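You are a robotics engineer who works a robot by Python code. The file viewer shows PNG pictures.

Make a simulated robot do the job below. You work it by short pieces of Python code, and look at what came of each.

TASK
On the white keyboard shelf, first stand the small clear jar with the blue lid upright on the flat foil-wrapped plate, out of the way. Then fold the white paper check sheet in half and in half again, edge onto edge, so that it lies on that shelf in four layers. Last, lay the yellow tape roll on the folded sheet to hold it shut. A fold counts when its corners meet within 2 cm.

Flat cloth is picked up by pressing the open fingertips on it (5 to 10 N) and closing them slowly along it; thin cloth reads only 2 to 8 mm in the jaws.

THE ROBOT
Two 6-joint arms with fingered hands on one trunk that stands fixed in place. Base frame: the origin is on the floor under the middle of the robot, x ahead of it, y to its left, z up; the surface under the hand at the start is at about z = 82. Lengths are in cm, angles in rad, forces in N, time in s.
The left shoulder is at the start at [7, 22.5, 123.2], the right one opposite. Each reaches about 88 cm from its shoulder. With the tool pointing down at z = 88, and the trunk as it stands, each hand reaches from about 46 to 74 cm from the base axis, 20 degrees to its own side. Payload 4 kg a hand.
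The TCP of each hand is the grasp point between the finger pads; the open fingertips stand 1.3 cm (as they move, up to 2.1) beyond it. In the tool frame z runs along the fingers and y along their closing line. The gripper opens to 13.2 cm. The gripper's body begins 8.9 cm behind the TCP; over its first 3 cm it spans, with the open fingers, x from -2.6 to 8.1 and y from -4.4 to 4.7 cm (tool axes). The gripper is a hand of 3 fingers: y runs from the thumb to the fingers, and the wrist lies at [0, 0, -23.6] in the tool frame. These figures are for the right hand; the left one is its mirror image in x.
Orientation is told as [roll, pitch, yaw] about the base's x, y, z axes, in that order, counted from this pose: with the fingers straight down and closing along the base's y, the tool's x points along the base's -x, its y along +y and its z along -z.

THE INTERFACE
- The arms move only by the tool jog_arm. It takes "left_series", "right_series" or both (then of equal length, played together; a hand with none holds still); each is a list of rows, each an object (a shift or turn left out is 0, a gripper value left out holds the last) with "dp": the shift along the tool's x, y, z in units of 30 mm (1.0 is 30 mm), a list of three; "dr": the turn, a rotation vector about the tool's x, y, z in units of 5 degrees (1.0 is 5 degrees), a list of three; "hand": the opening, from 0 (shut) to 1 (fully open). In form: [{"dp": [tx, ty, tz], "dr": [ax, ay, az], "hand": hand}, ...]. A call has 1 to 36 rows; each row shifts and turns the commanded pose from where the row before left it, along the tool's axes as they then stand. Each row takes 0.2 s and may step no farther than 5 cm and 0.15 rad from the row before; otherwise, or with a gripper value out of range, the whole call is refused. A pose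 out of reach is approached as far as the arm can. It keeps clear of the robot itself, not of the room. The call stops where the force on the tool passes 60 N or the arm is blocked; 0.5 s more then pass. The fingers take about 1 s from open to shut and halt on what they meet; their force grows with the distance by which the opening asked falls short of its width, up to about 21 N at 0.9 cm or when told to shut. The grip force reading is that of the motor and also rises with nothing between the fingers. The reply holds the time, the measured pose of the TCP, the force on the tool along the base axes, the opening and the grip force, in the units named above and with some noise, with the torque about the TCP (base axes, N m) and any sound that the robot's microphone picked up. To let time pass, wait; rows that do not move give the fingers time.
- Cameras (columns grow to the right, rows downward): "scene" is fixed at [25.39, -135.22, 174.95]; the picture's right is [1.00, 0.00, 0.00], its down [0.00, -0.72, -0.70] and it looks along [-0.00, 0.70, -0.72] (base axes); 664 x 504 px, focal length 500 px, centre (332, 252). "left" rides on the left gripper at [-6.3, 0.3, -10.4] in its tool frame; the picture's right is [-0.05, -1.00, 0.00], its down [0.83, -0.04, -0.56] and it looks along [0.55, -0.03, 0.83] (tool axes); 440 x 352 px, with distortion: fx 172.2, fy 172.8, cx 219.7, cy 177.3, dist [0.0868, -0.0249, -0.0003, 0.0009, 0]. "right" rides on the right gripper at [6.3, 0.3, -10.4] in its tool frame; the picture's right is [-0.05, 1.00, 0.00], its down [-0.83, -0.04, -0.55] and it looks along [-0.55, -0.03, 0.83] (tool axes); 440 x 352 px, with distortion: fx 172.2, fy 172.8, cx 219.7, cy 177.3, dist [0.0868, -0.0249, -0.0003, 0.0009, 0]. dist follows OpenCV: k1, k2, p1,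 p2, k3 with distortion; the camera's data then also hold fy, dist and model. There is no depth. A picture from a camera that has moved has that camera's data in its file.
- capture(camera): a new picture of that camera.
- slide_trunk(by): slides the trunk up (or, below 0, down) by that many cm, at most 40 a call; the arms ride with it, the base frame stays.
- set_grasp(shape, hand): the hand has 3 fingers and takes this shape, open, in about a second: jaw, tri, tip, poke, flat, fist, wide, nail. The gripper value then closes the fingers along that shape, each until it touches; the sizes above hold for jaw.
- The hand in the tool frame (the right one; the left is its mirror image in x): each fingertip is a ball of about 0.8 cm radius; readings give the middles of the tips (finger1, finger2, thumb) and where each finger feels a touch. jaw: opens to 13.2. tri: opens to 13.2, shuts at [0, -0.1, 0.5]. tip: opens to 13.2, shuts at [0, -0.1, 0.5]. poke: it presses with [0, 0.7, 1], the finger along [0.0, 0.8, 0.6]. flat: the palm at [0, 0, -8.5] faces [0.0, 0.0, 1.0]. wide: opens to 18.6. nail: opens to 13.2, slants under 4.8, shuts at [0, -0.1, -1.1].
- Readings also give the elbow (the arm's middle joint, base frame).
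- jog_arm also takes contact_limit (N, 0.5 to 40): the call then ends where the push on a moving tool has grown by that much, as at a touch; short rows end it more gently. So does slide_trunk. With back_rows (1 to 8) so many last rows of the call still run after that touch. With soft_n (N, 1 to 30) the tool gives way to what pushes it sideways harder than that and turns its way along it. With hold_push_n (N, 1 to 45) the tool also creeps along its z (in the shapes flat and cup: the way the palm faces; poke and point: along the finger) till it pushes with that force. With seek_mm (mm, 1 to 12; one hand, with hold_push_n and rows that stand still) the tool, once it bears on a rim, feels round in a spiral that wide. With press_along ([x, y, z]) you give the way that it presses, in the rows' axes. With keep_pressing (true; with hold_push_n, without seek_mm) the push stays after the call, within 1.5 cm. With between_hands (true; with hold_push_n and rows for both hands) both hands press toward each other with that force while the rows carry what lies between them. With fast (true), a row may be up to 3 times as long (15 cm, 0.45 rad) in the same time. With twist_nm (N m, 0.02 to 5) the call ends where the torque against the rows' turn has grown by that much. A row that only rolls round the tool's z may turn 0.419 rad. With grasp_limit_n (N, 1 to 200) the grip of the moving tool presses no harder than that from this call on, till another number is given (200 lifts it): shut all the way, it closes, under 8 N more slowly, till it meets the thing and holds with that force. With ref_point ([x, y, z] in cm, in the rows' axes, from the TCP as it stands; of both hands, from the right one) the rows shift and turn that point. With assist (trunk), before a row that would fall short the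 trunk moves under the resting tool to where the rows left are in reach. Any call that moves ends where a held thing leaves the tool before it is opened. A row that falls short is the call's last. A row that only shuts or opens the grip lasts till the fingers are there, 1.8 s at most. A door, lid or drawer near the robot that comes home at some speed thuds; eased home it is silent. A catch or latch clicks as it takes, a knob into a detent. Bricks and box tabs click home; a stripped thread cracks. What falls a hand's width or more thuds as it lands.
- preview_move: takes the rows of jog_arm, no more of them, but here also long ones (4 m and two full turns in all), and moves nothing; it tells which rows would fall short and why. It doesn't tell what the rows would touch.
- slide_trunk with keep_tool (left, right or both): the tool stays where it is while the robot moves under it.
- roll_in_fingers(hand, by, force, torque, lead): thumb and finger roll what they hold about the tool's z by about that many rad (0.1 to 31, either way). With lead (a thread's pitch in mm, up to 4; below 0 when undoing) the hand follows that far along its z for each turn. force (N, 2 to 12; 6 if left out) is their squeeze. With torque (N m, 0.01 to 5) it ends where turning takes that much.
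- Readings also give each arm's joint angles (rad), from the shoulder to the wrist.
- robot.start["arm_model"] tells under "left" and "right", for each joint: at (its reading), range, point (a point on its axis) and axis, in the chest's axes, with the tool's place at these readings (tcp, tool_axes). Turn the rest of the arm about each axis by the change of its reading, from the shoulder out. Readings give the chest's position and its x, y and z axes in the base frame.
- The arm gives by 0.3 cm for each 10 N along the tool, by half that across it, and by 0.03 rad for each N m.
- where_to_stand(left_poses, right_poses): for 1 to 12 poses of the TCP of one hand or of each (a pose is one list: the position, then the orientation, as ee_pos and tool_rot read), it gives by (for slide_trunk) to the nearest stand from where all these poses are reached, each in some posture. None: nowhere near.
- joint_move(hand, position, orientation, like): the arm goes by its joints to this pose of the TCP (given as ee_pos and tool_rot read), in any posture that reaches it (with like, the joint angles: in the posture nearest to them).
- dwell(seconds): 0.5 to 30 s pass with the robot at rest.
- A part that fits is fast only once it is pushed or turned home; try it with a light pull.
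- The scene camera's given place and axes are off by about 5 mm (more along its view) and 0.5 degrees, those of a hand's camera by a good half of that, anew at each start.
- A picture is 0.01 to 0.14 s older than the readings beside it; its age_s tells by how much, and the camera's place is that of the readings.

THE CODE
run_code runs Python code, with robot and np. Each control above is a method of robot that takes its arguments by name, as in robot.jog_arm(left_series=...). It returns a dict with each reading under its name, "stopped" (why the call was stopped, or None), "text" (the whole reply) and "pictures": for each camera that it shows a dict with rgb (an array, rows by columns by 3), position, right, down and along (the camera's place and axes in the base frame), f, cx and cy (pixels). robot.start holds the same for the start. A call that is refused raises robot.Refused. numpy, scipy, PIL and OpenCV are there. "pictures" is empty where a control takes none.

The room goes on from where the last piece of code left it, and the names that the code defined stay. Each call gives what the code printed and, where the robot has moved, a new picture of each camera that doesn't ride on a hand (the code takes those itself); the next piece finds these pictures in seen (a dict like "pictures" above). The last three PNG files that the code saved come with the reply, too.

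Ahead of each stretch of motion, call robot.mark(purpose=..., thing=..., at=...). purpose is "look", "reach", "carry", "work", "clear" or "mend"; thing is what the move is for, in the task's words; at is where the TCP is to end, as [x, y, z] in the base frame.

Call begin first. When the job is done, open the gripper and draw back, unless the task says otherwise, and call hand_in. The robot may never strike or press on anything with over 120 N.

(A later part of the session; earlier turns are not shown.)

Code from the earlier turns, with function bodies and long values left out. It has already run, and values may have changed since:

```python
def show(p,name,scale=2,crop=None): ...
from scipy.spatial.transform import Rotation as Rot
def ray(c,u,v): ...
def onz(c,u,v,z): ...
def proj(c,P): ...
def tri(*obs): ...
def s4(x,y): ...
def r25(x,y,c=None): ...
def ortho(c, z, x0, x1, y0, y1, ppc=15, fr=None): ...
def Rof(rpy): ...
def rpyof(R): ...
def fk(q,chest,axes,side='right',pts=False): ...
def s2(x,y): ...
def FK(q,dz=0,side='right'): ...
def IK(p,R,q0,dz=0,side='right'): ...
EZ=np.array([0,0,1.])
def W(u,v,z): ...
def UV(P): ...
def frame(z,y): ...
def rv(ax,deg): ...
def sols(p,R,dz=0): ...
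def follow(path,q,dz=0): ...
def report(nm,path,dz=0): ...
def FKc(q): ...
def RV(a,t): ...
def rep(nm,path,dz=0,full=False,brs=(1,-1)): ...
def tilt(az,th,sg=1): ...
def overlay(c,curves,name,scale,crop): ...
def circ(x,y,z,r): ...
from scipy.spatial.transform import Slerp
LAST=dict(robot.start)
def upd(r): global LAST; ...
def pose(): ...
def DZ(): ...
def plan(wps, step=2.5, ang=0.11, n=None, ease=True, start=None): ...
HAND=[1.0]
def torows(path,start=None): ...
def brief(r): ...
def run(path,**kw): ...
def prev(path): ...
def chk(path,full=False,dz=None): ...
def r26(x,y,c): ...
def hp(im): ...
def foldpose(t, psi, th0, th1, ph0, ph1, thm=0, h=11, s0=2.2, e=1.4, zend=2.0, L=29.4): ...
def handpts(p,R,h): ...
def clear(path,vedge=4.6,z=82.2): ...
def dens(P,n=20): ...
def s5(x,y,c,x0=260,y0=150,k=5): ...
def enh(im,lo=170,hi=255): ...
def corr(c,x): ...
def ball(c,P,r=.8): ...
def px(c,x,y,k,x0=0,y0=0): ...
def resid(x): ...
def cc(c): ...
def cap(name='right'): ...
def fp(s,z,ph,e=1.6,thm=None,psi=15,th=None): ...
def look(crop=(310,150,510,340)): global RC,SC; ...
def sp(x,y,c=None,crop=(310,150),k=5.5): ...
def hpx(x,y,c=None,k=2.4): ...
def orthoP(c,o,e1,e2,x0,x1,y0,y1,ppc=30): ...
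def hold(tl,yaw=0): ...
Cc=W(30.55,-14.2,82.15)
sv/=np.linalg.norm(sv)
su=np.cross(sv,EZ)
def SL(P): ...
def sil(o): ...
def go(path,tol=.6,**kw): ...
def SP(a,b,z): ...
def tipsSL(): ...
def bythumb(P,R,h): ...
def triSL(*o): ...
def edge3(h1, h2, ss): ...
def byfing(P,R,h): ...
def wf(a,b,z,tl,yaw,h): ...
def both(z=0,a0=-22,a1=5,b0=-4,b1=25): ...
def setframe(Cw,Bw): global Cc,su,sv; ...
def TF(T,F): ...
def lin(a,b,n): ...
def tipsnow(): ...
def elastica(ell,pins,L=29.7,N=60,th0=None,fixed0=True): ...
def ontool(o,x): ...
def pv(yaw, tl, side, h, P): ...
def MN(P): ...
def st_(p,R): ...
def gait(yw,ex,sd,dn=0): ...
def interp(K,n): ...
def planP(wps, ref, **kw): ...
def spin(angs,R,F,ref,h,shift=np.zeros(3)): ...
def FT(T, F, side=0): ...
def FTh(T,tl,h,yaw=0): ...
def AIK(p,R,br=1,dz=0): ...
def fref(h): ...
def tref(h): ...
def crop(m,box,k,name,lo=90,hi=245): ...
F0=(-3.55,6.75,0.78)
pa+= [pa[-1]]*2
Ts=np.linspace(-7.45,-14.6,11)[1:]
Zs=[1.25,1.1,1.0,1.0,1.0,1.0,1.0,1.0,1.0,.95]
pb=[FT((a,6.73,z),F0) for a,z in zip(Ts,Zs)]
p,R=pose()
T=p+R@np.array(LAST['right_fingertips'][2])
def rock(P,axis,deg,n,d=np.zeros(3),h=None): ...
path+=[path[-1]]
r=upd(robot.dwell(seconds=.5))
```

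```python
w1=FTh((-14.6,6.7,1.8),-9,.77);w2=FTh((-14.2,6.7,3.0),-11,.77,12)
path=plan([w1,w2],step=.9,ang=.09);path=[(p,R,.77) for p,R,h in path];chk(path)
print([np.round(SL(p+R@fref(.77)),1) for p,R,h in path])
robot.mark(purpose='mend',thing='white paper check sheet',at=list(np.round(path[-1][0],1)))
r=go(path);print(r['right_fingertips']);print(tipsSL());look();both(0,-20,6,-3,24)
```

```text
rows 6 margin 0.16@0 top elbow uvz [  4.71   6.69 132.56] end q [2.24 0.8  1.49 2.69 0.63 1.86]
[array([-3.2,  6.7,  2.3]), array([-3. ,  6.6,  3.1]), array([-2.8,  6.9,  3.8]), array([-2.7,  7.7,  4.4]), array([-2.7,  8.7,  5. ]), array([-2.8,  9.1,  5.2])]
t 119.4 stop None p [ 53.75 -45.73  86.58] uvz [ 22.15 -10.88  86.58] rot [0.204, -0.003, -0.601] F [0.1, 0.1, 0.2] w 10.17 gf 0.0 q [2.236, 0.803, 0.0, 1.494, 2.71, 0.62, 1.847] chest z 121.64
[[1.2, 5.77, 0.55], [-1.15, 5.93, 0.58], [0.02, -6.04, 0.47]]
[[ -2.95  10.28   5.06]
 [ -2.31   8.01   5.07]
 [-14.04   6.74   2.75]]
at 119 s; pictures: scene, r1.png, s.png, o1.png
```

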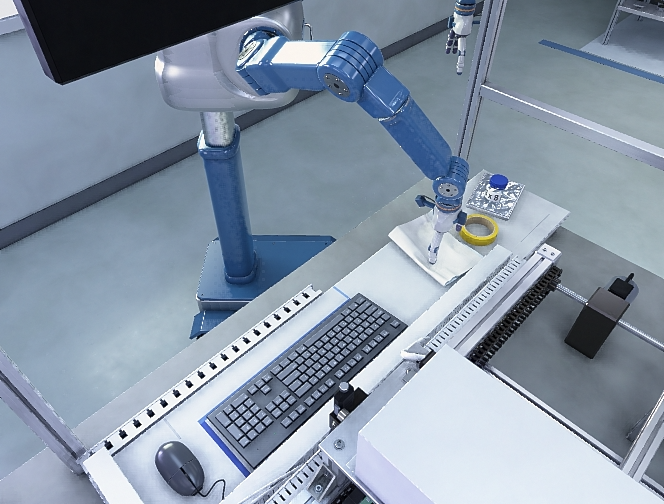

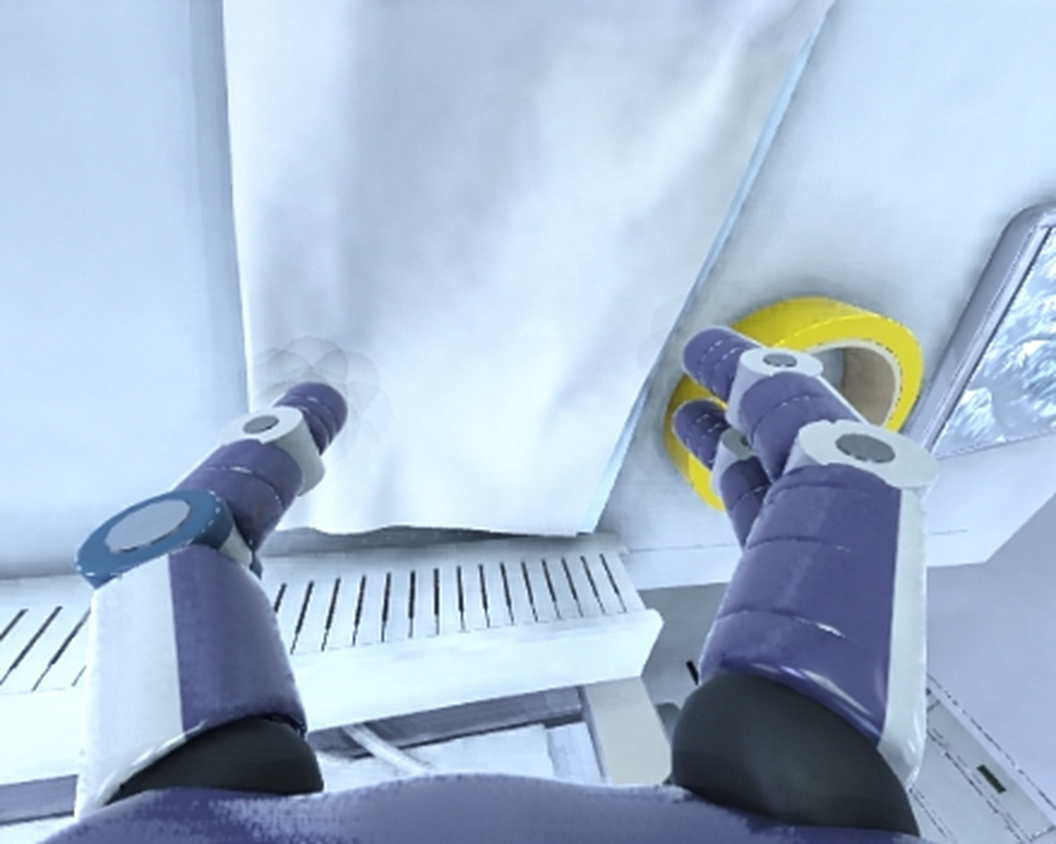

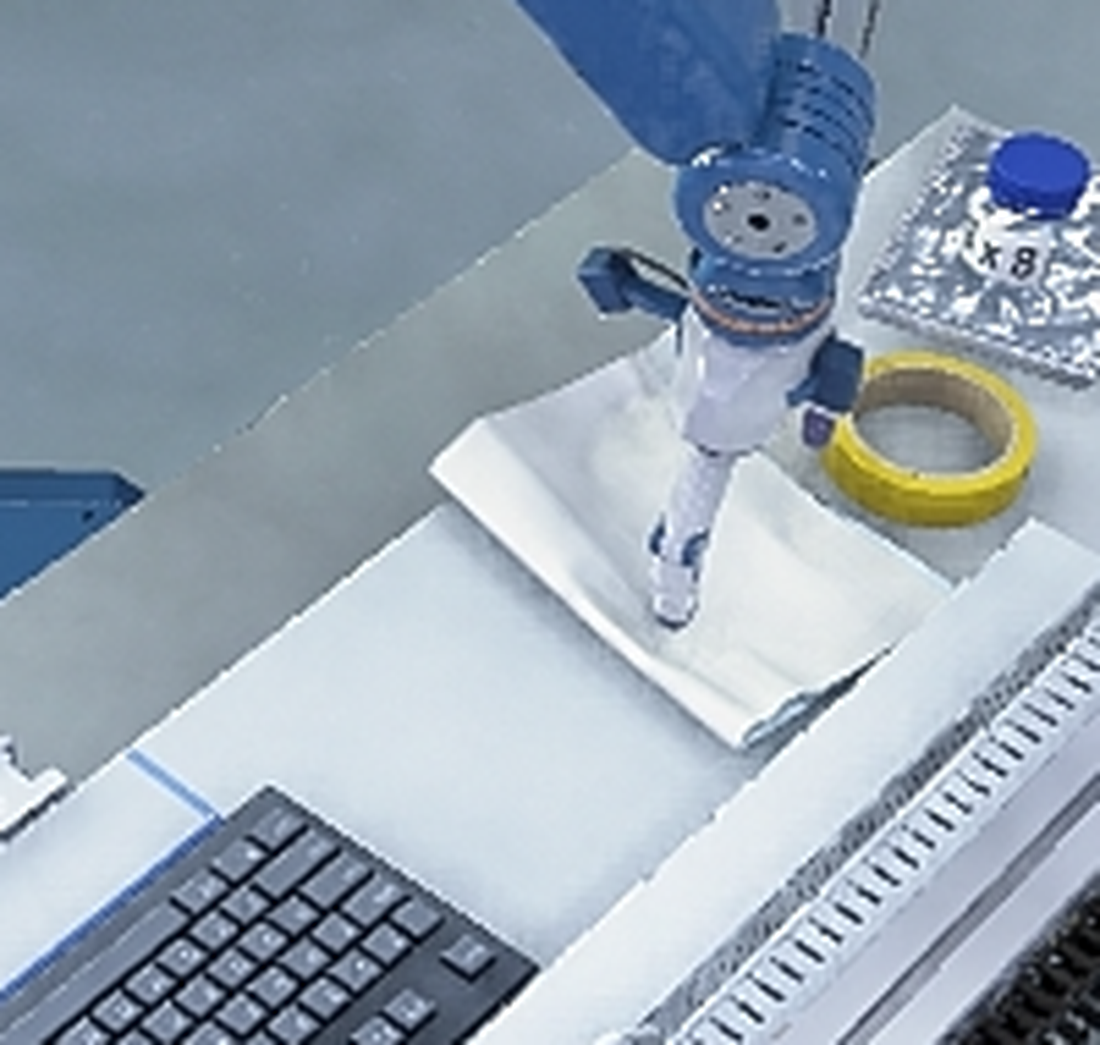

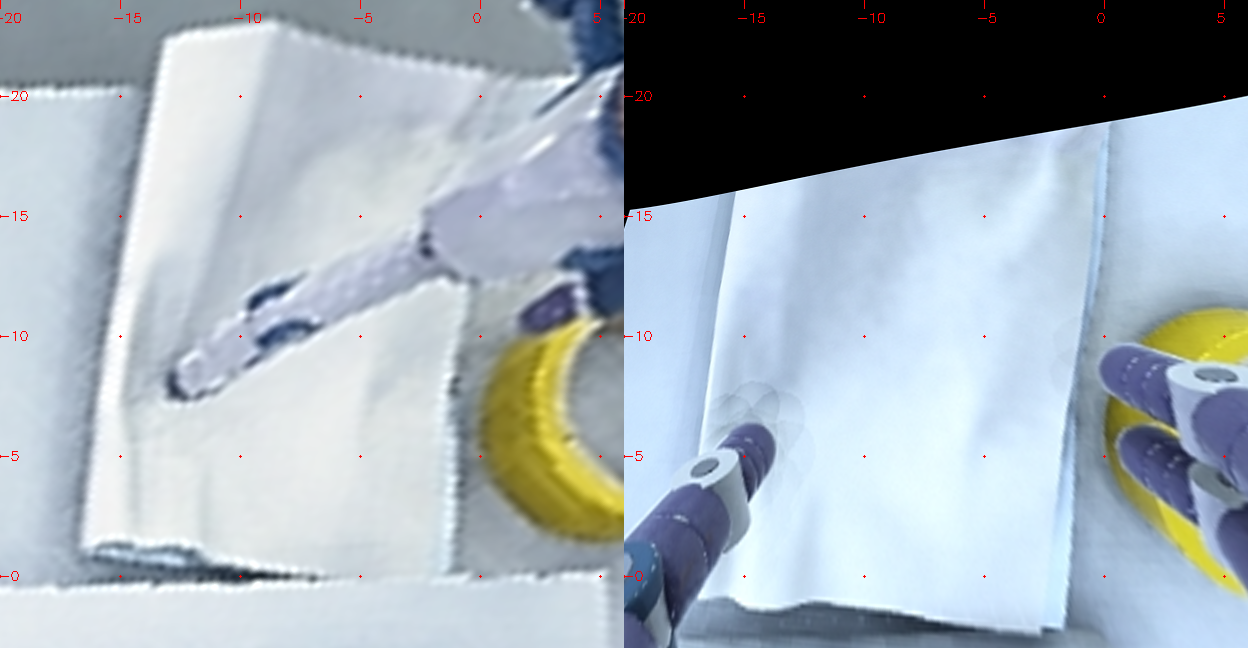

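```python
setframe(SP(-2.1,-1.2,0),SP(-.15,19.7,0));print(UV(Cc),su,sv)
TT=np.array([0,-6.02,.46]);F2=np.array([-1.17,5.9,.57])
def PF(a,b,z,lean=8,dzf=0):
    d=F2-TT;d/=np.linalg.norm(d);zt=np.array([0,0,1.]);zt=zt-(zt@d)*d;zt/=np.linalg.norm(zt)
    A=np.c_[np.cross(d,zt),d,zt]
    D=sv*np.sqrt(1-(dzf/12)**2)+EZ*dzf/12
    Z=-EZ*np.cos(np.radians(lean))-su*np.sin(np.radians(lean));Z=Z-(Z@D)*D;Z/=np.linalg.norm(Z)
    R=np.c_[np.cross(D,Z),D,Z]@A.T
    return (SP(a,b,z)-R@TT,R,.77)
p,R=pose()
w2=PF(-14.3,2.0,2.6,8,1.2)
Rm=Slerp([0,1],Rot.from_matrix([R,w2[1]]))(.55).as_matrix()
w1=(SP(-13.6,4.6,3.3)-Rm@TT,Rm,.77)
path=plan([w1,w2],step=1.5,ang=.115);chk(path)
for p_,R_,h in path[::2]: print(np.round(SL(p_+R_@TT),1),np.round(SL(p_+R_@F2),1),np.round(SL(p_+R_@(F2*[-1,1,1])),1))
chk([PF(-14.3,2,.8)]);chk([PF(-14.3,7.3,.8)])
H=handpts(*PF(-14.3,2,.8));print(np.round(H[8:12],1))
```

```text
len 21.0 angle -6.6 [ 28.19 -20.13  82.15] [30.6   0.72 82.15]
[ 28.19 -20.13  82.15] [ 0.78  0.62 -0.  ] [-0.62  0.78  0.  ]
rows 16 margin 0.15@0 top elbow uvz [  4.76   6.61 132.56] end q [2.17 0.77 1.39 2.48 0.89 0.64]
[-12.7   6.7   2.8] [-1.2  9.3  5.1] [-1.9 11.5  5.1]
[-13.    6.4   2.9] [-1.9 10.5  5. ] [-2.9 12.6  5. ]
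[-13.4   5.8   3.1] [-3.4 12.1  4.9] [-4.8 13.9  5. ]
[-13.6   5.1   3.2] [-5.1 13.4  4.8] [-6.9 14.9  4.9]
[-13.6   4.5   3.3] [-7.1 14.5  4.7] [-9.2 15.5  4.9]
[-13.7   3.7   3.2] [-9.5 14.8  4.5] [-11.7  15.4   4.7]
[-14.    2.7   2.9] [-12.2  14.5   4.1] [-14.6  14.6   4.4]
[-14.3   2.1   2.6] [-14.1  14.    3.8] [-16.4  13.8   4.1]
rows 1 margin 0.54@0 top elbow uvz [  6.22   6.09 131.26] end q [2.15 0.77 1.48 2.32 0.74 0.8 ]
rows 1 margin 0.72@0 top elbow uvz [  4.25   6.71 132.71] end q [2.25 0.82 1.71 2.09 0.7  1.06]
[[ 14.2 -16.4  82.9   0.8]
 [ 14.4 -17.7  84.4   0.9]
 [ 14.7 -16.8  86.7   1.1]
 [ 15.5 -14.3  91.9   1.2]]
at 119 s; pictures: none, as the robot has not moved
```

```python
robot.mark(purpose='reach',thing='white paper check sheet',at=list(np.round(path[-1][0],1)))
r=go(path);print(r['right_fingertips']);print(tipsSL());look();both(0,-20,6,-3,24)
```

```text
t 123.1 stop None p [ 47.69 -51.13  86.  ] uvz [ 14.04 -10.41  86.  ] rot [0.123, 0.127, 0.784] F [-0.2, -0.1, 0.0] w 10.17 gf 0.0 q [2.182, 0.785, 0.0, 1.41, 2.45, 0.888, 0.651] chest z 121.64
[[1.2, 5.77, 0.55], [-1.15, 5.93, 0.58], [0.02, -6.04, 0.47]]
[[-16.99  13.65   4.16]
 [-14.69  14.08   3.86]
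 [-14.67   2.11   2.65]]
at 123 s; pictures: scene, r1.png, s.png, o1.png
```

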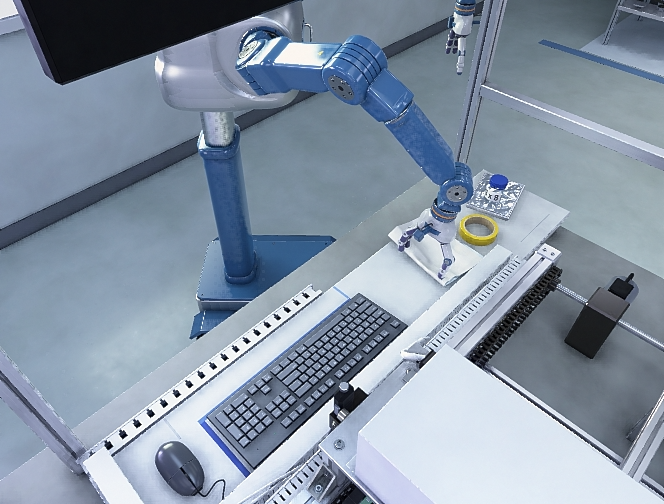

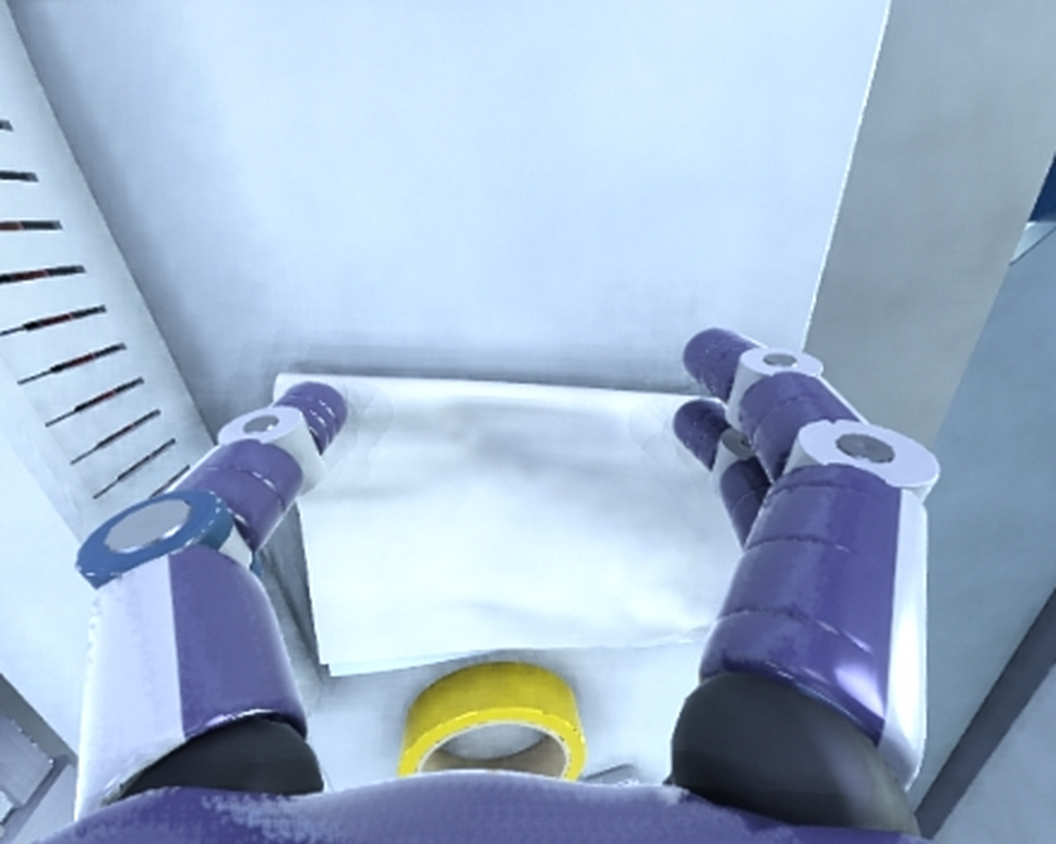

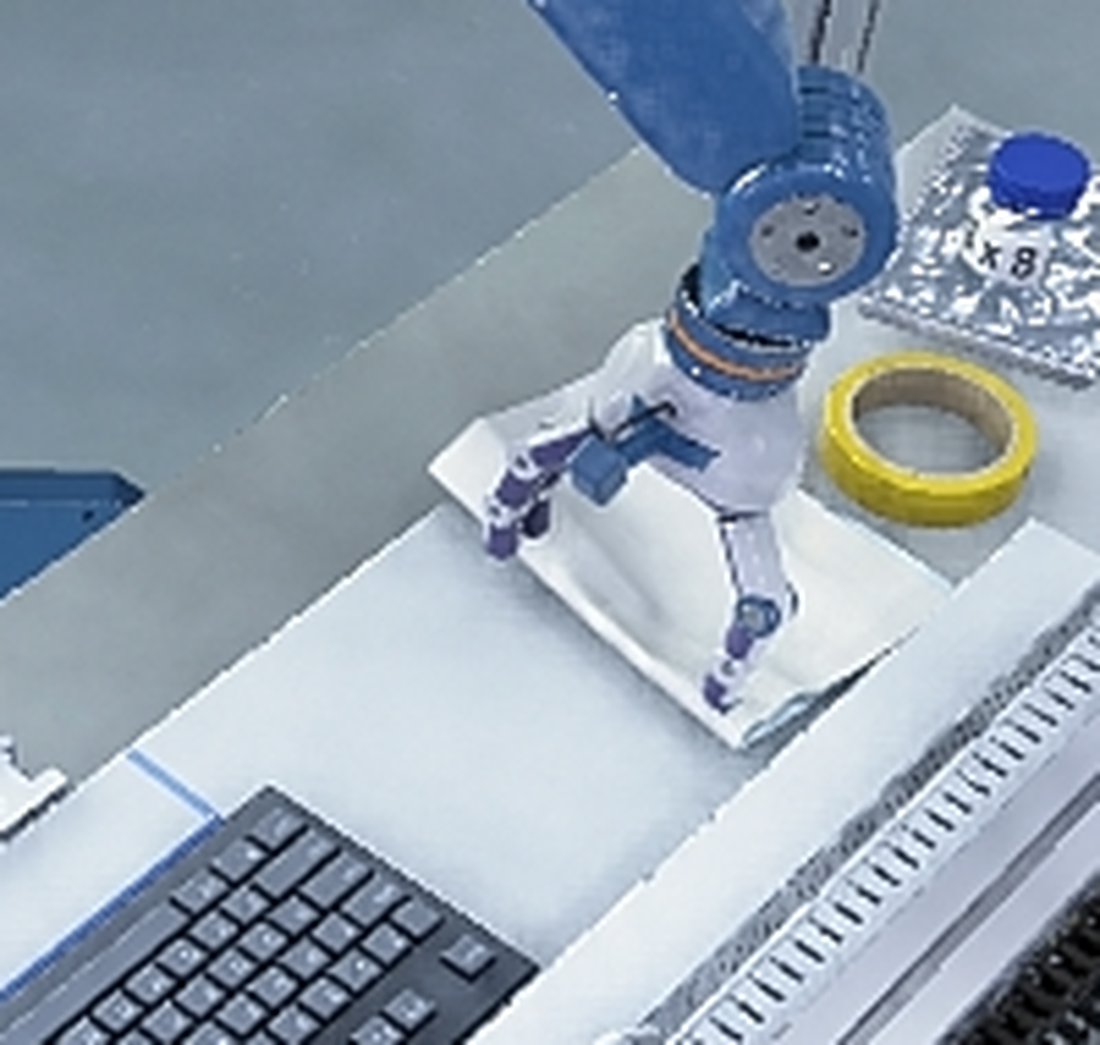

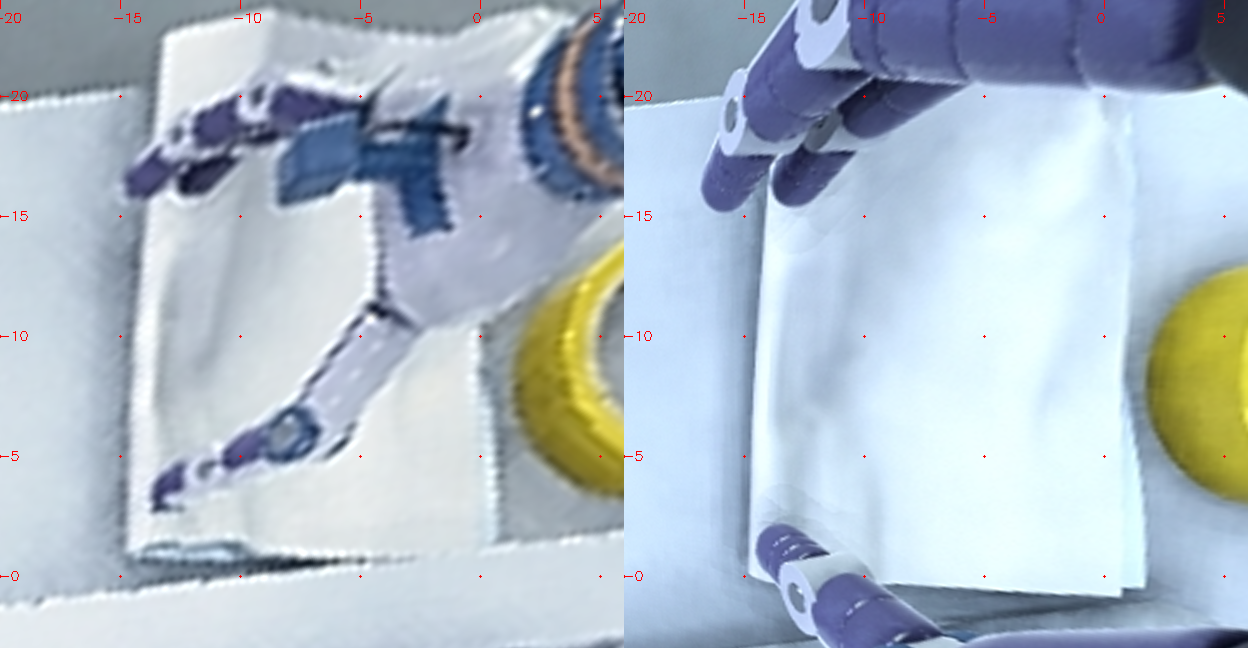

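```python
w1=PF(-14.15,2.0,1.5,8,.3);w2=PF(-14.15,2.0,.45,8,0)
path=plan([w1,w2],step=.55,ang=.05);path+=[path[-1]];chk(path)
robot.mark(purpose='work',thing='white paper check sheet',at=list(np.round(path[-1][0],1)))
r=go(path);print(r['right_fingertips'],r['right_moment']);print(tipsSL());look();both(0,-20,6,-3,24)
```

```text
rows 8 margin 0.42@0 top elbow uvz [  5.66   6.25 131.68] end q [2.14 0.76 1.47 2.34 0.73 0.8 ]
t 124.9 stop None p [ 48.44 -50.8   83.4 ] uvz [ 14.81 -10.71  83.4 ] rot [0.016, 0.134, 0.766] F [-1.6, 0.2, 7.6] w 10.18 gf 0.1 q [2.138, 0.759, 0.0, 1.466, 2.346, 0.731, 0.791] chest z 121.65
[[1.2, 5.77, 0.55], [-1.17, 5.9, 0.46], [0.02, -6.04, 0.47]] [-0.08, -0.16, 0.0]
[[-16.17  13.46   0.96]
 [-13.83  13.81   0.73]
 [-13.89   1.81   0.69]]
at 125 s; pictures: scene, r1.png, s.png, o1.png
```

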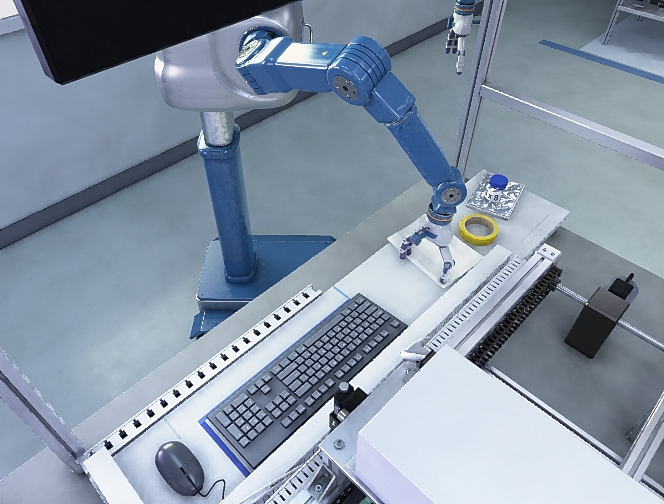

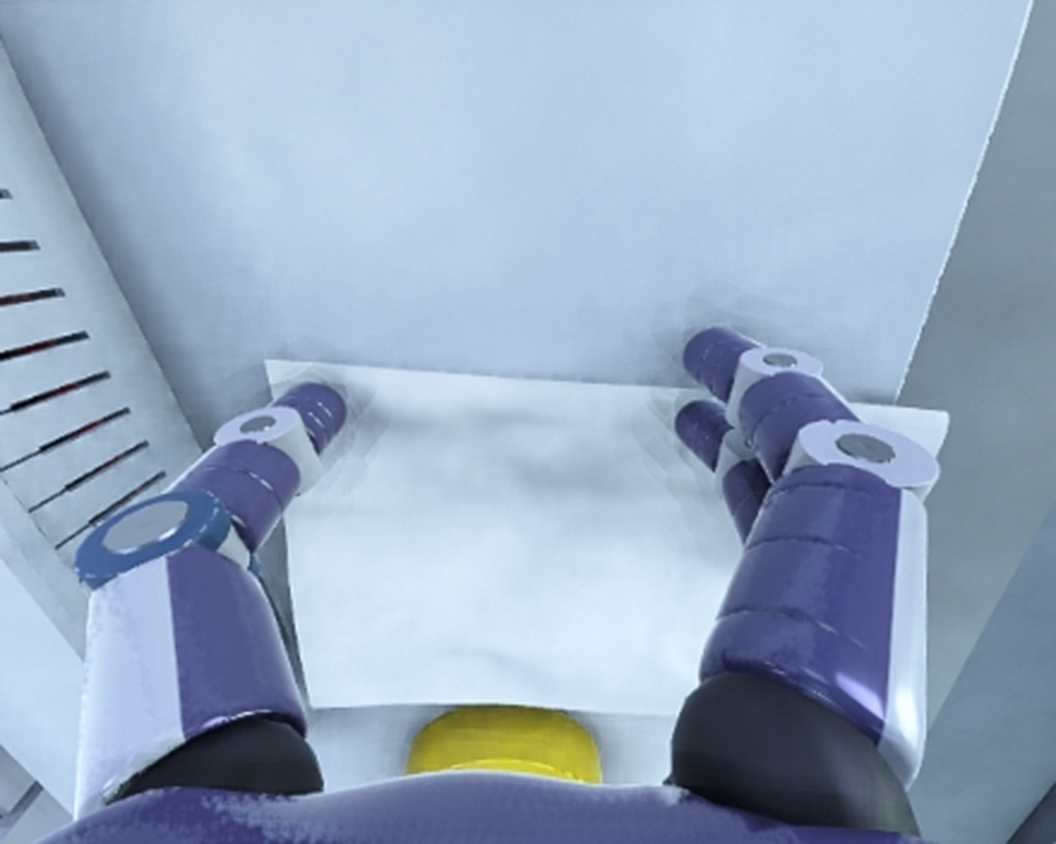

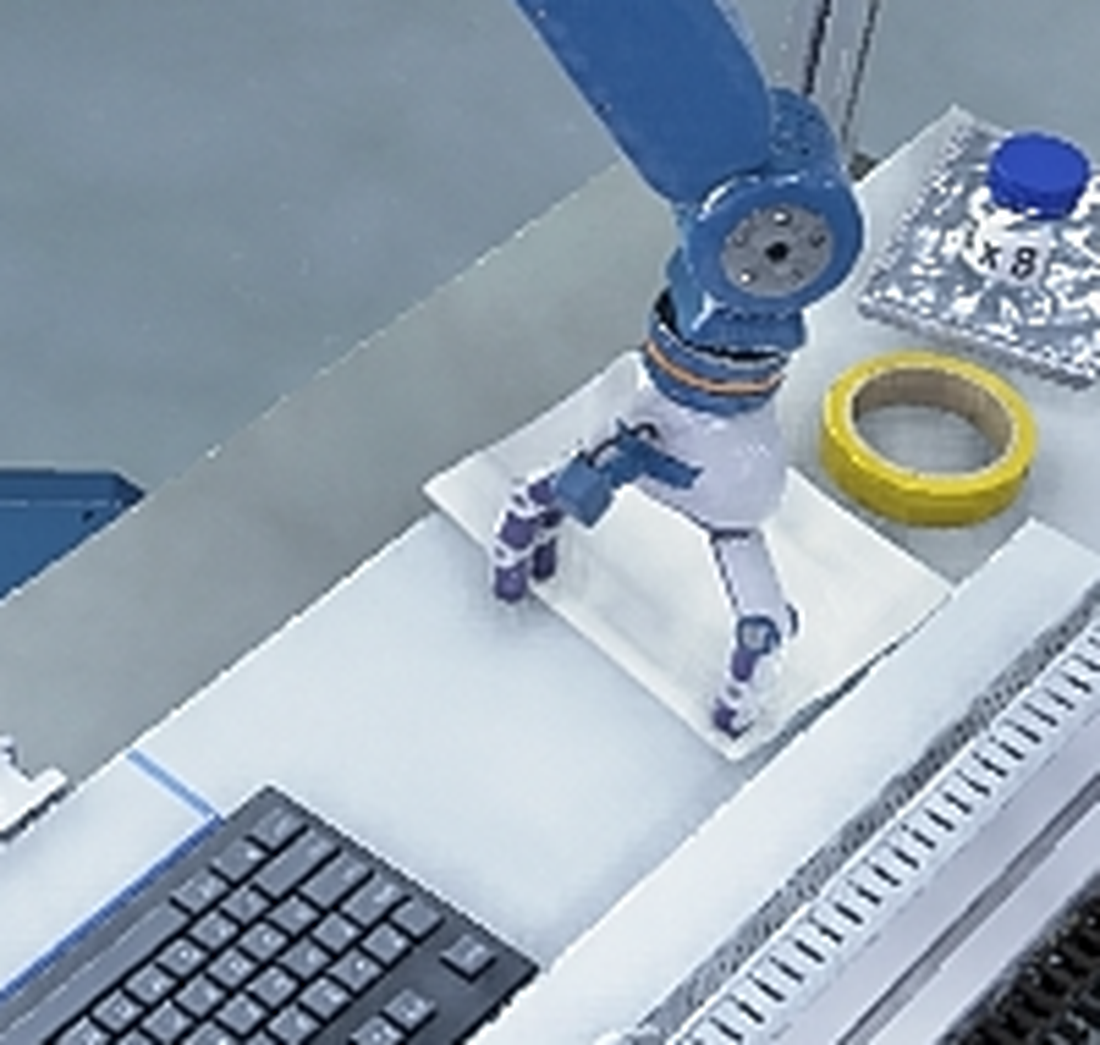

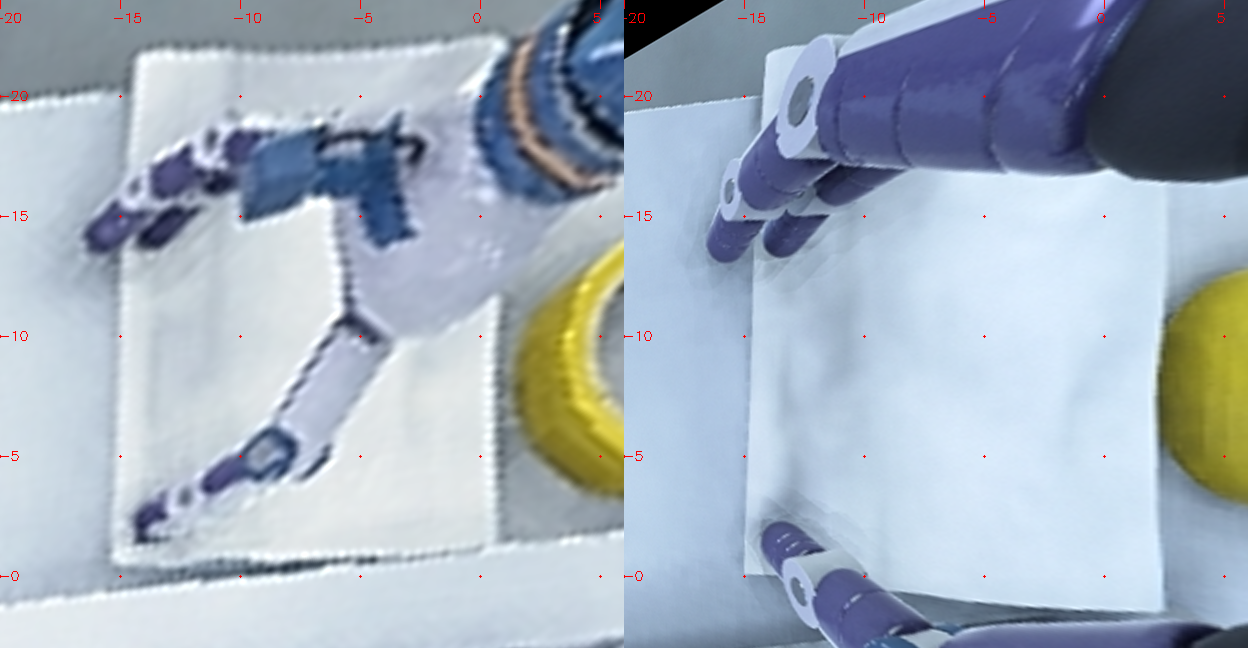

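```python
def PF(a,b,z,lean=8,dzf=0,h=.77):
    TT=np.array([0,-(h*6.6+.94),.46]);F2=np.array([-1.17,h*6.6+.82,.57])
    d=F2-TT;L=np.linalg.norm(d);d=d/L;zt=np.array([0,0,1.]);zt=zt-(zt@d)*d;zt/=np.linalg.norm(zt)
    A=np.c_[np.cross(d,zt),d,zt]
    D=sv*np.sqrt(1-(dzf/L)**2)+EZ*dzf/L
    Z=-EZ*np.cos(np.radians(lean))-su*np.sin(np.radians(lean));Z=Z-(Z@D)*D;Z/=np.linalg.norm(Z)
    R=np.c_[np.cross(D,Z),D,Z]@A.T
    return (SP(a,b,z)-R@TT,R,h)
def run(path,off=np.zeros(3),**kw):
    p,R=pose()
    r=upd(robot.jog_arm(right_series=torows(path,(p+off,R)),**kw));HAND[0]=path[-1][2];brief(r);return r
ws=[PF(-13.9,2.1,2.3,8,.2),PF(-14.1,6.5,3.0,8,.3,.64),PF(-14.25,9.7,2.4,8,.2,.55)]
pa=plan(ws,step=1.3,ang=.08)
hs=np.array([x[2] for x in pa]);k0=int(np.argmax(hs<.769));hh=[.77]*k0+list(np.linspace(.77,.55,5)[1:]);hh+=[.55]*(len(pa)-len(hh))
pa=[(p,R,h) for (p,R,_),h in zip(pa,hh)]
pb=plan([PF(-14.3,9.8,.4,8,0,.55)],step=.55,start=ws[-1][:2]);pb=[(p,R,.55) for p,R,h in pb]
path=pa+pb+[pb[-1]];chk(path);print(np.round([x[2] for x in path],2))
robot.mark(purpose='work',thing='white paper check sheet',at=list(np.round(path[-1][0],1)))
r=go(path,off=-.22*EZ);print(r['right_fingertips'],r['right_moment']);print(tipsSL());look();both(0,-20,6,-3,24)
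```

```text
rows 14 margin 0.53@0 top elbow uvz [  3.05   7.18 133.56] end q [2.25 0.81 1.74 2.06 0.69 1.07]
[0.77 0.77 0.72 0.66 0.6  0.55 0.55 0.55 0.55 0.55 0.55 0.55 0.55 0.55]
t 128.0 stop None p [ 43.96 -46.05  83.51] uvz [15.   -4.18 83.51] rot [0.032, 0.144, 0.803] F [-1.6, -1.6, 10.2] w 7.18 gf 0.1 q [2.258, 0.812, 0.0, 1.742, 2.059, 0.702, 1.068] chest z 121.66
[[1.19, 4.43, 0.48], [-1.21, 4.47, 0.53], [0.01, -4.46, 0.46]] [-0.22, -0.21, -0.07]
[[-16.74  18.57   1.2 ]
 [-14.4   18.93   0.8 ]
 [-14.44   9.91   0.77]]
at 128 s; pictures: scene, r1.png, s.png, o1.png
```

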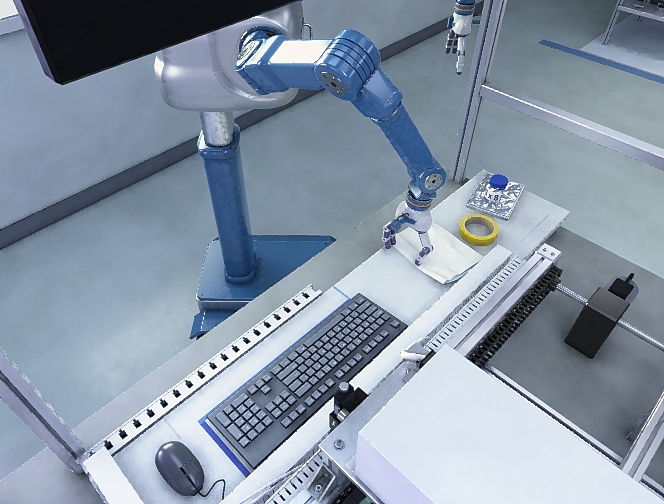

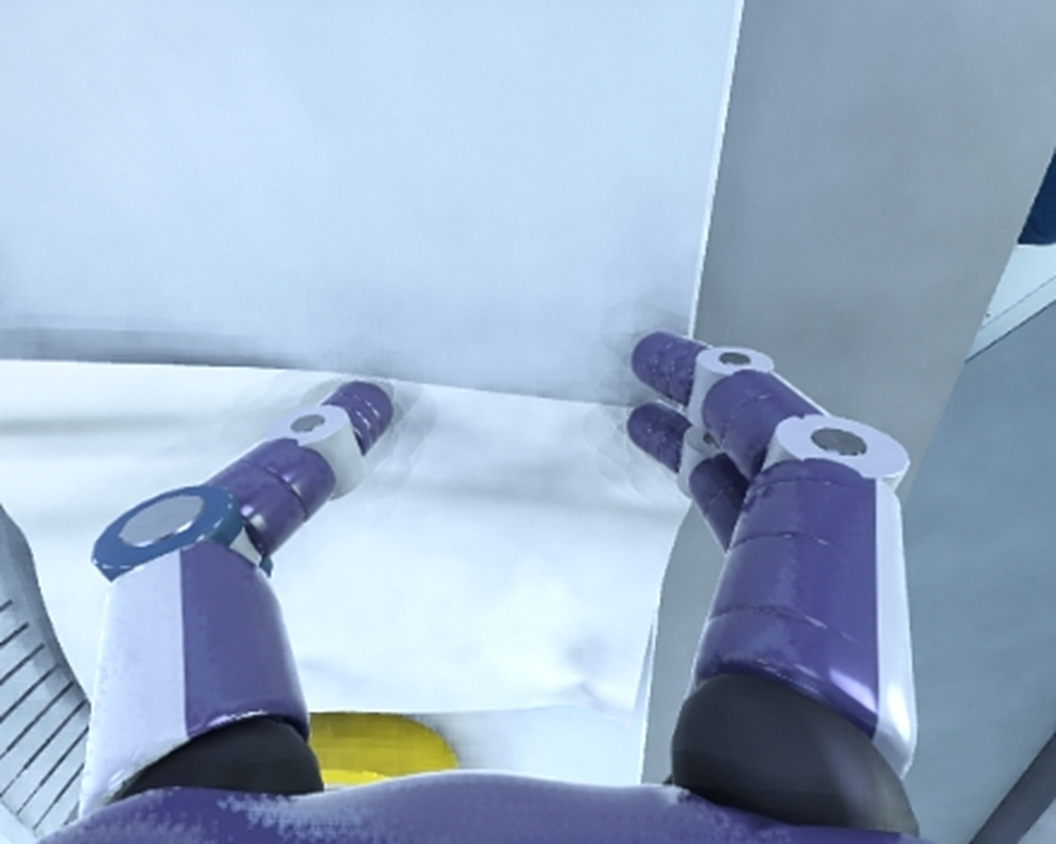

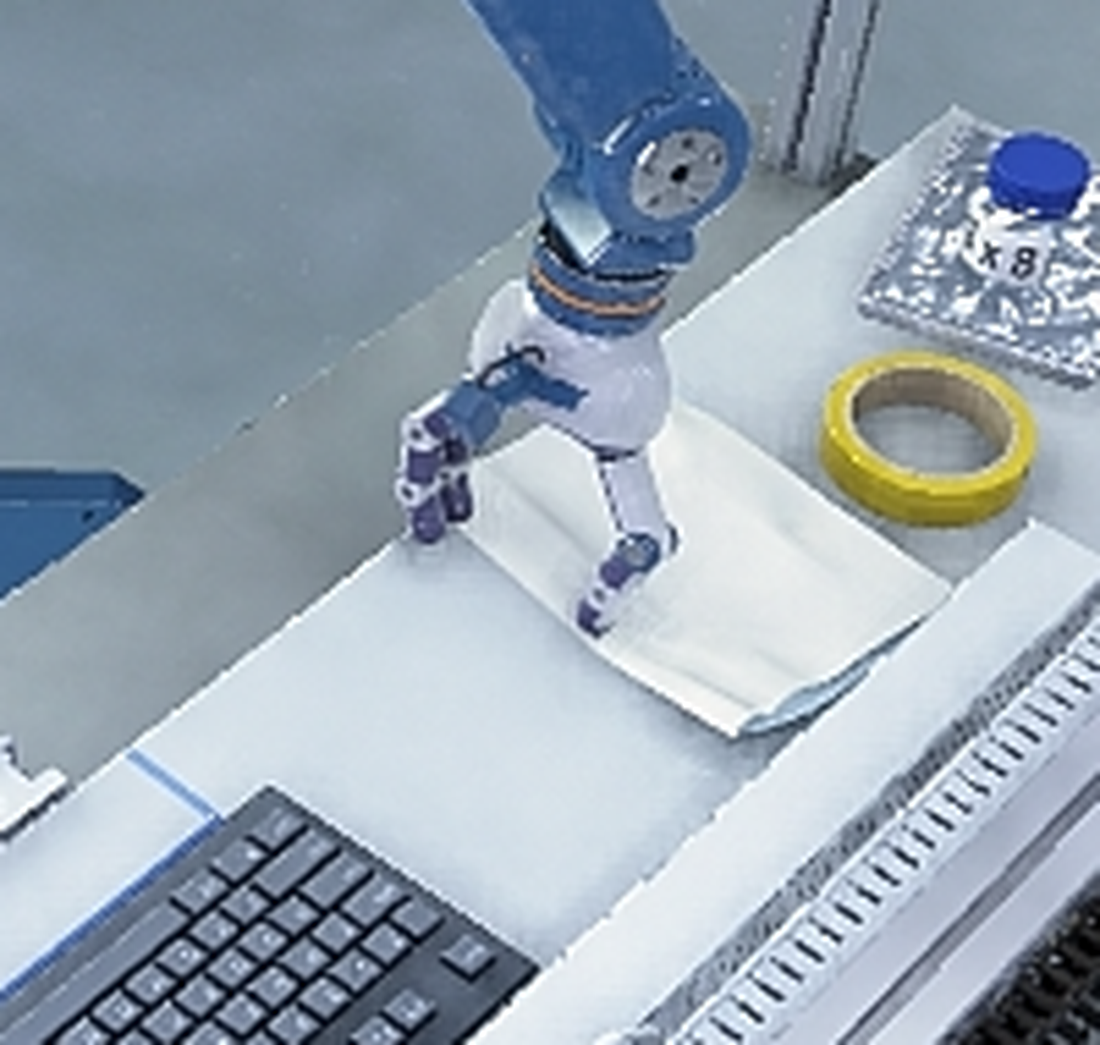

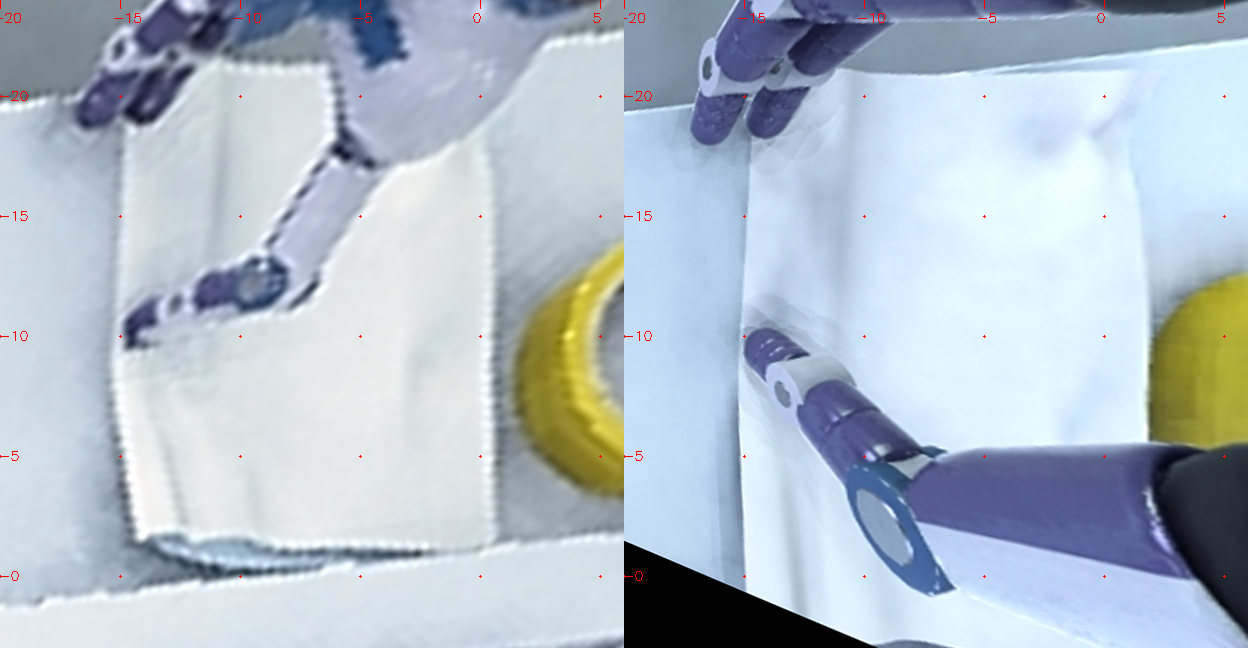

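```python
def PR(P,pitch,yaw=0,h=.05):
    # closing line along sv (fingers toward the robot); pitch leans the wrist toward +sv
    d=rv(EZ,yaw)@sv;t=np.radians(pitch)
    return (np.array(P),frame(-EZ*np.cos(t)-d*np.sin(t),d*np.cos(t)-EZ*np.sin(t)),h)
for yaw in (0,-20,15):
  print('yaw',yaw)
  for pit,b,z in [(0,10.5,1.3),(0,10.5,6),(0,10.5,12),(20,11,12),(35,11,11),(50,11,9),(50,13,5),(55,15,2.5),(65,15,2.5),(75,15,3)]:
    x=PR(SP(-8.3,b,z),pit,yaw);o=AIK(x[0],x[1],1,DZ());print(pit,b,z,np.round(o[0],2),round(o[1],2),UV(o[2]))
```

```text
yaw 0
0 10.5 1.3 [2.15 0.68 1.55 2.49 0.58 0.88] 0.38 [  9.15   6.51 132.38]
0 10.5 6 [2.3  0.72 1.61 2.4  0.68 0.94] 0.47 [  6.64   7.53 135.05]
0 10.5 12 [2.47 0.75 1.64 2.34 0.83 0.97] 0.5 [  3.89   9.13 137.77]
20 11 12 [2.57 0.77 1.97 1.56 0.71 1.73] 0.4 [  2.38  10.18 139.12]
35 11 11 [2.48 0.68 2.12 1.01 0.8  2.33] 0.39 [  5.73   9.77 139.08]
50 11 9 [2.25 0.49 2.17 0.68 1.04 2.84] 0.16 [ 13.6    9.08 136.71]
50 13 5 [2.1  0.37 2.15 0.65 1.06 3.03] -0.03 [ 18.42   9.13 133.71]
55 15 2.5 [ 1.95  0.21  2.13  0.67  1.17 -3.05] -0.05 [ 24.01  10.55 129.78]
65 15 2.5 [ 1.82  0.11  2.08  0.74  1.36 -2.96] 0.05 [ 27.2   11.9  125.96]
75 15 3 [ 1.71  0.05  2.01  0.82  1.53 -2.91] 0.1 [ 28.95  13.   122.34]
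yaw -20
0 10.5 1.3 [2.15 0.68 1.55 2.49 0.58 1.23] 0.38 [  9.15   6.51 132.38]
0 10.5 6 [2.3  0.72 1.61 2.4  0.68 1.29] 0.47 [  6.64   7.53 135.05]
0 10.5 12 [2.47 0.75 1.64 2.34 0.83 1.32] 0.5 [  3.89   9.13 137.77]
20 11 12 [2.49 0.62 1.9  1.76 0.73 1.98] 0.48 [  7.26  10.57 140.32]
35 11 11 [2.38 0.43 1.99 1.4  0.77 2.49] 0.51 [ 13.62  11.38 140.33]
50 11 9 [2.19 0.23 2.   1.21 0.92 2.89] 0.12 [ 21.52  12.34 136.94]
50 13 5 [2.07 0.15 1.99 1.19 0.91 3.03] -0.03 [ 24.71  12.62 133.74]
55 15 2.5 [ 1.95  0.02  1.96  1.21  0.98 -3.11] -0.11 [ 28.72  14.31 130.02]
65 15 2.5 [ 1.84 -0.06  1.89  1.27  1.14 -3.06] -0.06 [ 31.04  15.64 126.51]
75 15 3 [ 1.73 -0.1   1.81  1.32  1.32 -3.04] -0.04 [ 32.19  16.45 123.15]
yaw 15
0 10.5 1.3 [2.15 0.68 1.55 2.49 0.58 0.61] 0.38 [  9.15   6.51 132.38]
0 10.5 6 [2.3  0.72 1.61 2.4  0.68 0.68] 0.47 [  6.64   7.53 135.05]
0 10.5 12 [2.47 0.75 1.64 2.34 0.83 0.71] 0.5 [  3.89   9.13 137.77]
20 11 12 [2.63 0.91 2.   1.47 0.72 1.45] 0.34 [ -1.87  10.05 137.12]
35 11 11 [2.58 0.98 2.17 0.83 0.85 1.98] 0.34 [ -3.06   9.31 134.93]
50 11 9 [2.34 0.86 2.24 0.33 1.07 2.51] 0.27 [  2.29   7.33 133.66]
50 13 5 [2.15 0.68 2.22 0.27 1.12 2.78] 0.22 [  9.05   6.46 132.26]
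55 15 2.5 [1.95 0.49 2.21 0.25 1.3  3.04] -0.03 [ 16.11   6.72 128.91]
65 15 2.5 [ 1.81  0.37  2.16  0.28  1.53 -3.11] -0.1 [ 20.19   7.52 125.06]
75 15 3 [ 1.68  0.28  2.09  0.36  1.73 -3.01] -0.01 [ 22.82   8.61 121.31]
at 128 s; pictures: none, as the robot has not moved
```

```python
for dz in (DZ(),-10,-18):
 for yaw in (6.6,20,35):
  s=''
  for pit,u,v,z in [(0,21,-9,1.3),(0,21,-9,12),(50,21,-11,9),(50,21,-6,2.5),(60,21,-6,2.5),(70,21,-5,3)]:
    x=PR(W(u,v,82.15+z),pit,yaw);o=AIK(x[0],x[1],1,dz);s+=' | m%.2f q7 %.2f'%(o[1],o[0][5])
  print(round(dz,1),yaw,s)
```

```text
-1.5 6.6  | m0.37 q7 0.75 | m0.50 q7 0.85 | m0.35 q7 2.65 | m-0.02 q7 3.02 | m-0.11 q7 -3.11 | m0.02 q7 -2.99
-1.5 20  | m0.37 q7 0.52 | m0.50 q7 0.61 | m0.35 q7 2.28 | m0.24 q7 2.76 | m0.05 q7 2.95 | m-0.10 q7 3.10
-1.5 35  | m0.37 q7 0.26 | m0.50 q7 0.35 | m-0.08 q7 1.54 | m0.34 q7 2.30 | m0.36 q7 2.61 | m0.21 q7 2.80
-10 6.6  | m0.49 q7 0.83 | m0.31 q7 0.83 | m0.29 q7 2.29 | m0.21 q7 2.72 | m0.05 q7 2.95 | m-0.13 q7 -3.13
-10 20  | m0.49 q7 0.60 | m0.31 q7 0.59 | m-0.02 q7 1.51 | m0.17 q7 2.16 | m0.15 q7 2.48 | m0.15 q7 2.75
-10 35  | m0.49 q7 0.34 | m0.31 q7 0.33 | m-0.27 q7 1.32 | m-0.24 q7 1.59 | m-0.21 q7 1.83 | m-0.13 q7 2.03
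-18 6.6  | m0.37 q7 0.83 | m0.19 q7 0.77 | m0.08 q7 2.01 | m0.13 q7 2.38 | m0.09 q7 2.66 | m0.06 q7 2.93
-18 20  | m0.37 q7 0.60 | m0.19 q7 0.54 | m-0.24 q7 1.34 | m-0.10 q7 1.58 | m-0.09 q7 1.72 | m-0.01 q7 1.84
-18 35  | m0.37 q7 0.34 | m0.19 q7 0.28 | m-0.32 q7 1.13 | m-0.48 q7 1.41 | m-0.57 q7 1.61 | m-0.59 q7 1.80
at 128 s; pictures: none, as the robot has not moved
```

```python
p,R=pose()
w1=(p+2.0*EZ+.3*su,R,.55);w2=PR(SP(-8.3,10.6,4.6),0,0,.40)
pa=plan([w1,w2],step=1.6,ang=.08);n=len(pa)
hh=[.55]*2+list(np.linspace(.55,.40,4)[1:]);hh+=[.40]*(n-len(hh))
path=[(p,R,h) for (p,R,_),h in zip(pa,hh)];chk(path)
robot.mark(purpose='reach',thing='white paper check sheet',at=list(np.round(path[-1][0],1)))
r=go(path,off=-.3*EZ,grasp_limit_n=4);print(r['right_fingertips']);print(tipsSL());look();both(0,-20,6,-3,24)
```

```text
rows 8 margin 0.45@7 top elbow uvz [  4.99   7.36 134.48] end q [2.26 0.71 1.6  2.41 0.65 0.93]
t 130.1 stop None p [ 51.46 -44.87  86.68] uvz [21.14 -8.65 86.68] rot [0.005, -0.005, 0.668] F [0.5, -0.8, 0.4] w 5.34 gf 0.0 q [2.251, 0.709, 0.0, 1.587, 2.431, 0.649, 0.911] chest z 121.54
[[1.24, 3.52, 0.51], [-1.23, 3.53, 0.47], [-0.05, -3.58, 0.37]]
[[-9.55 14.12  4.03]
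 [-7.08 14.12  4.08]
 [-8.28  7.02  4.14]]
at 130 s; pictures: scene, r1.png, s.png, o1.png
```

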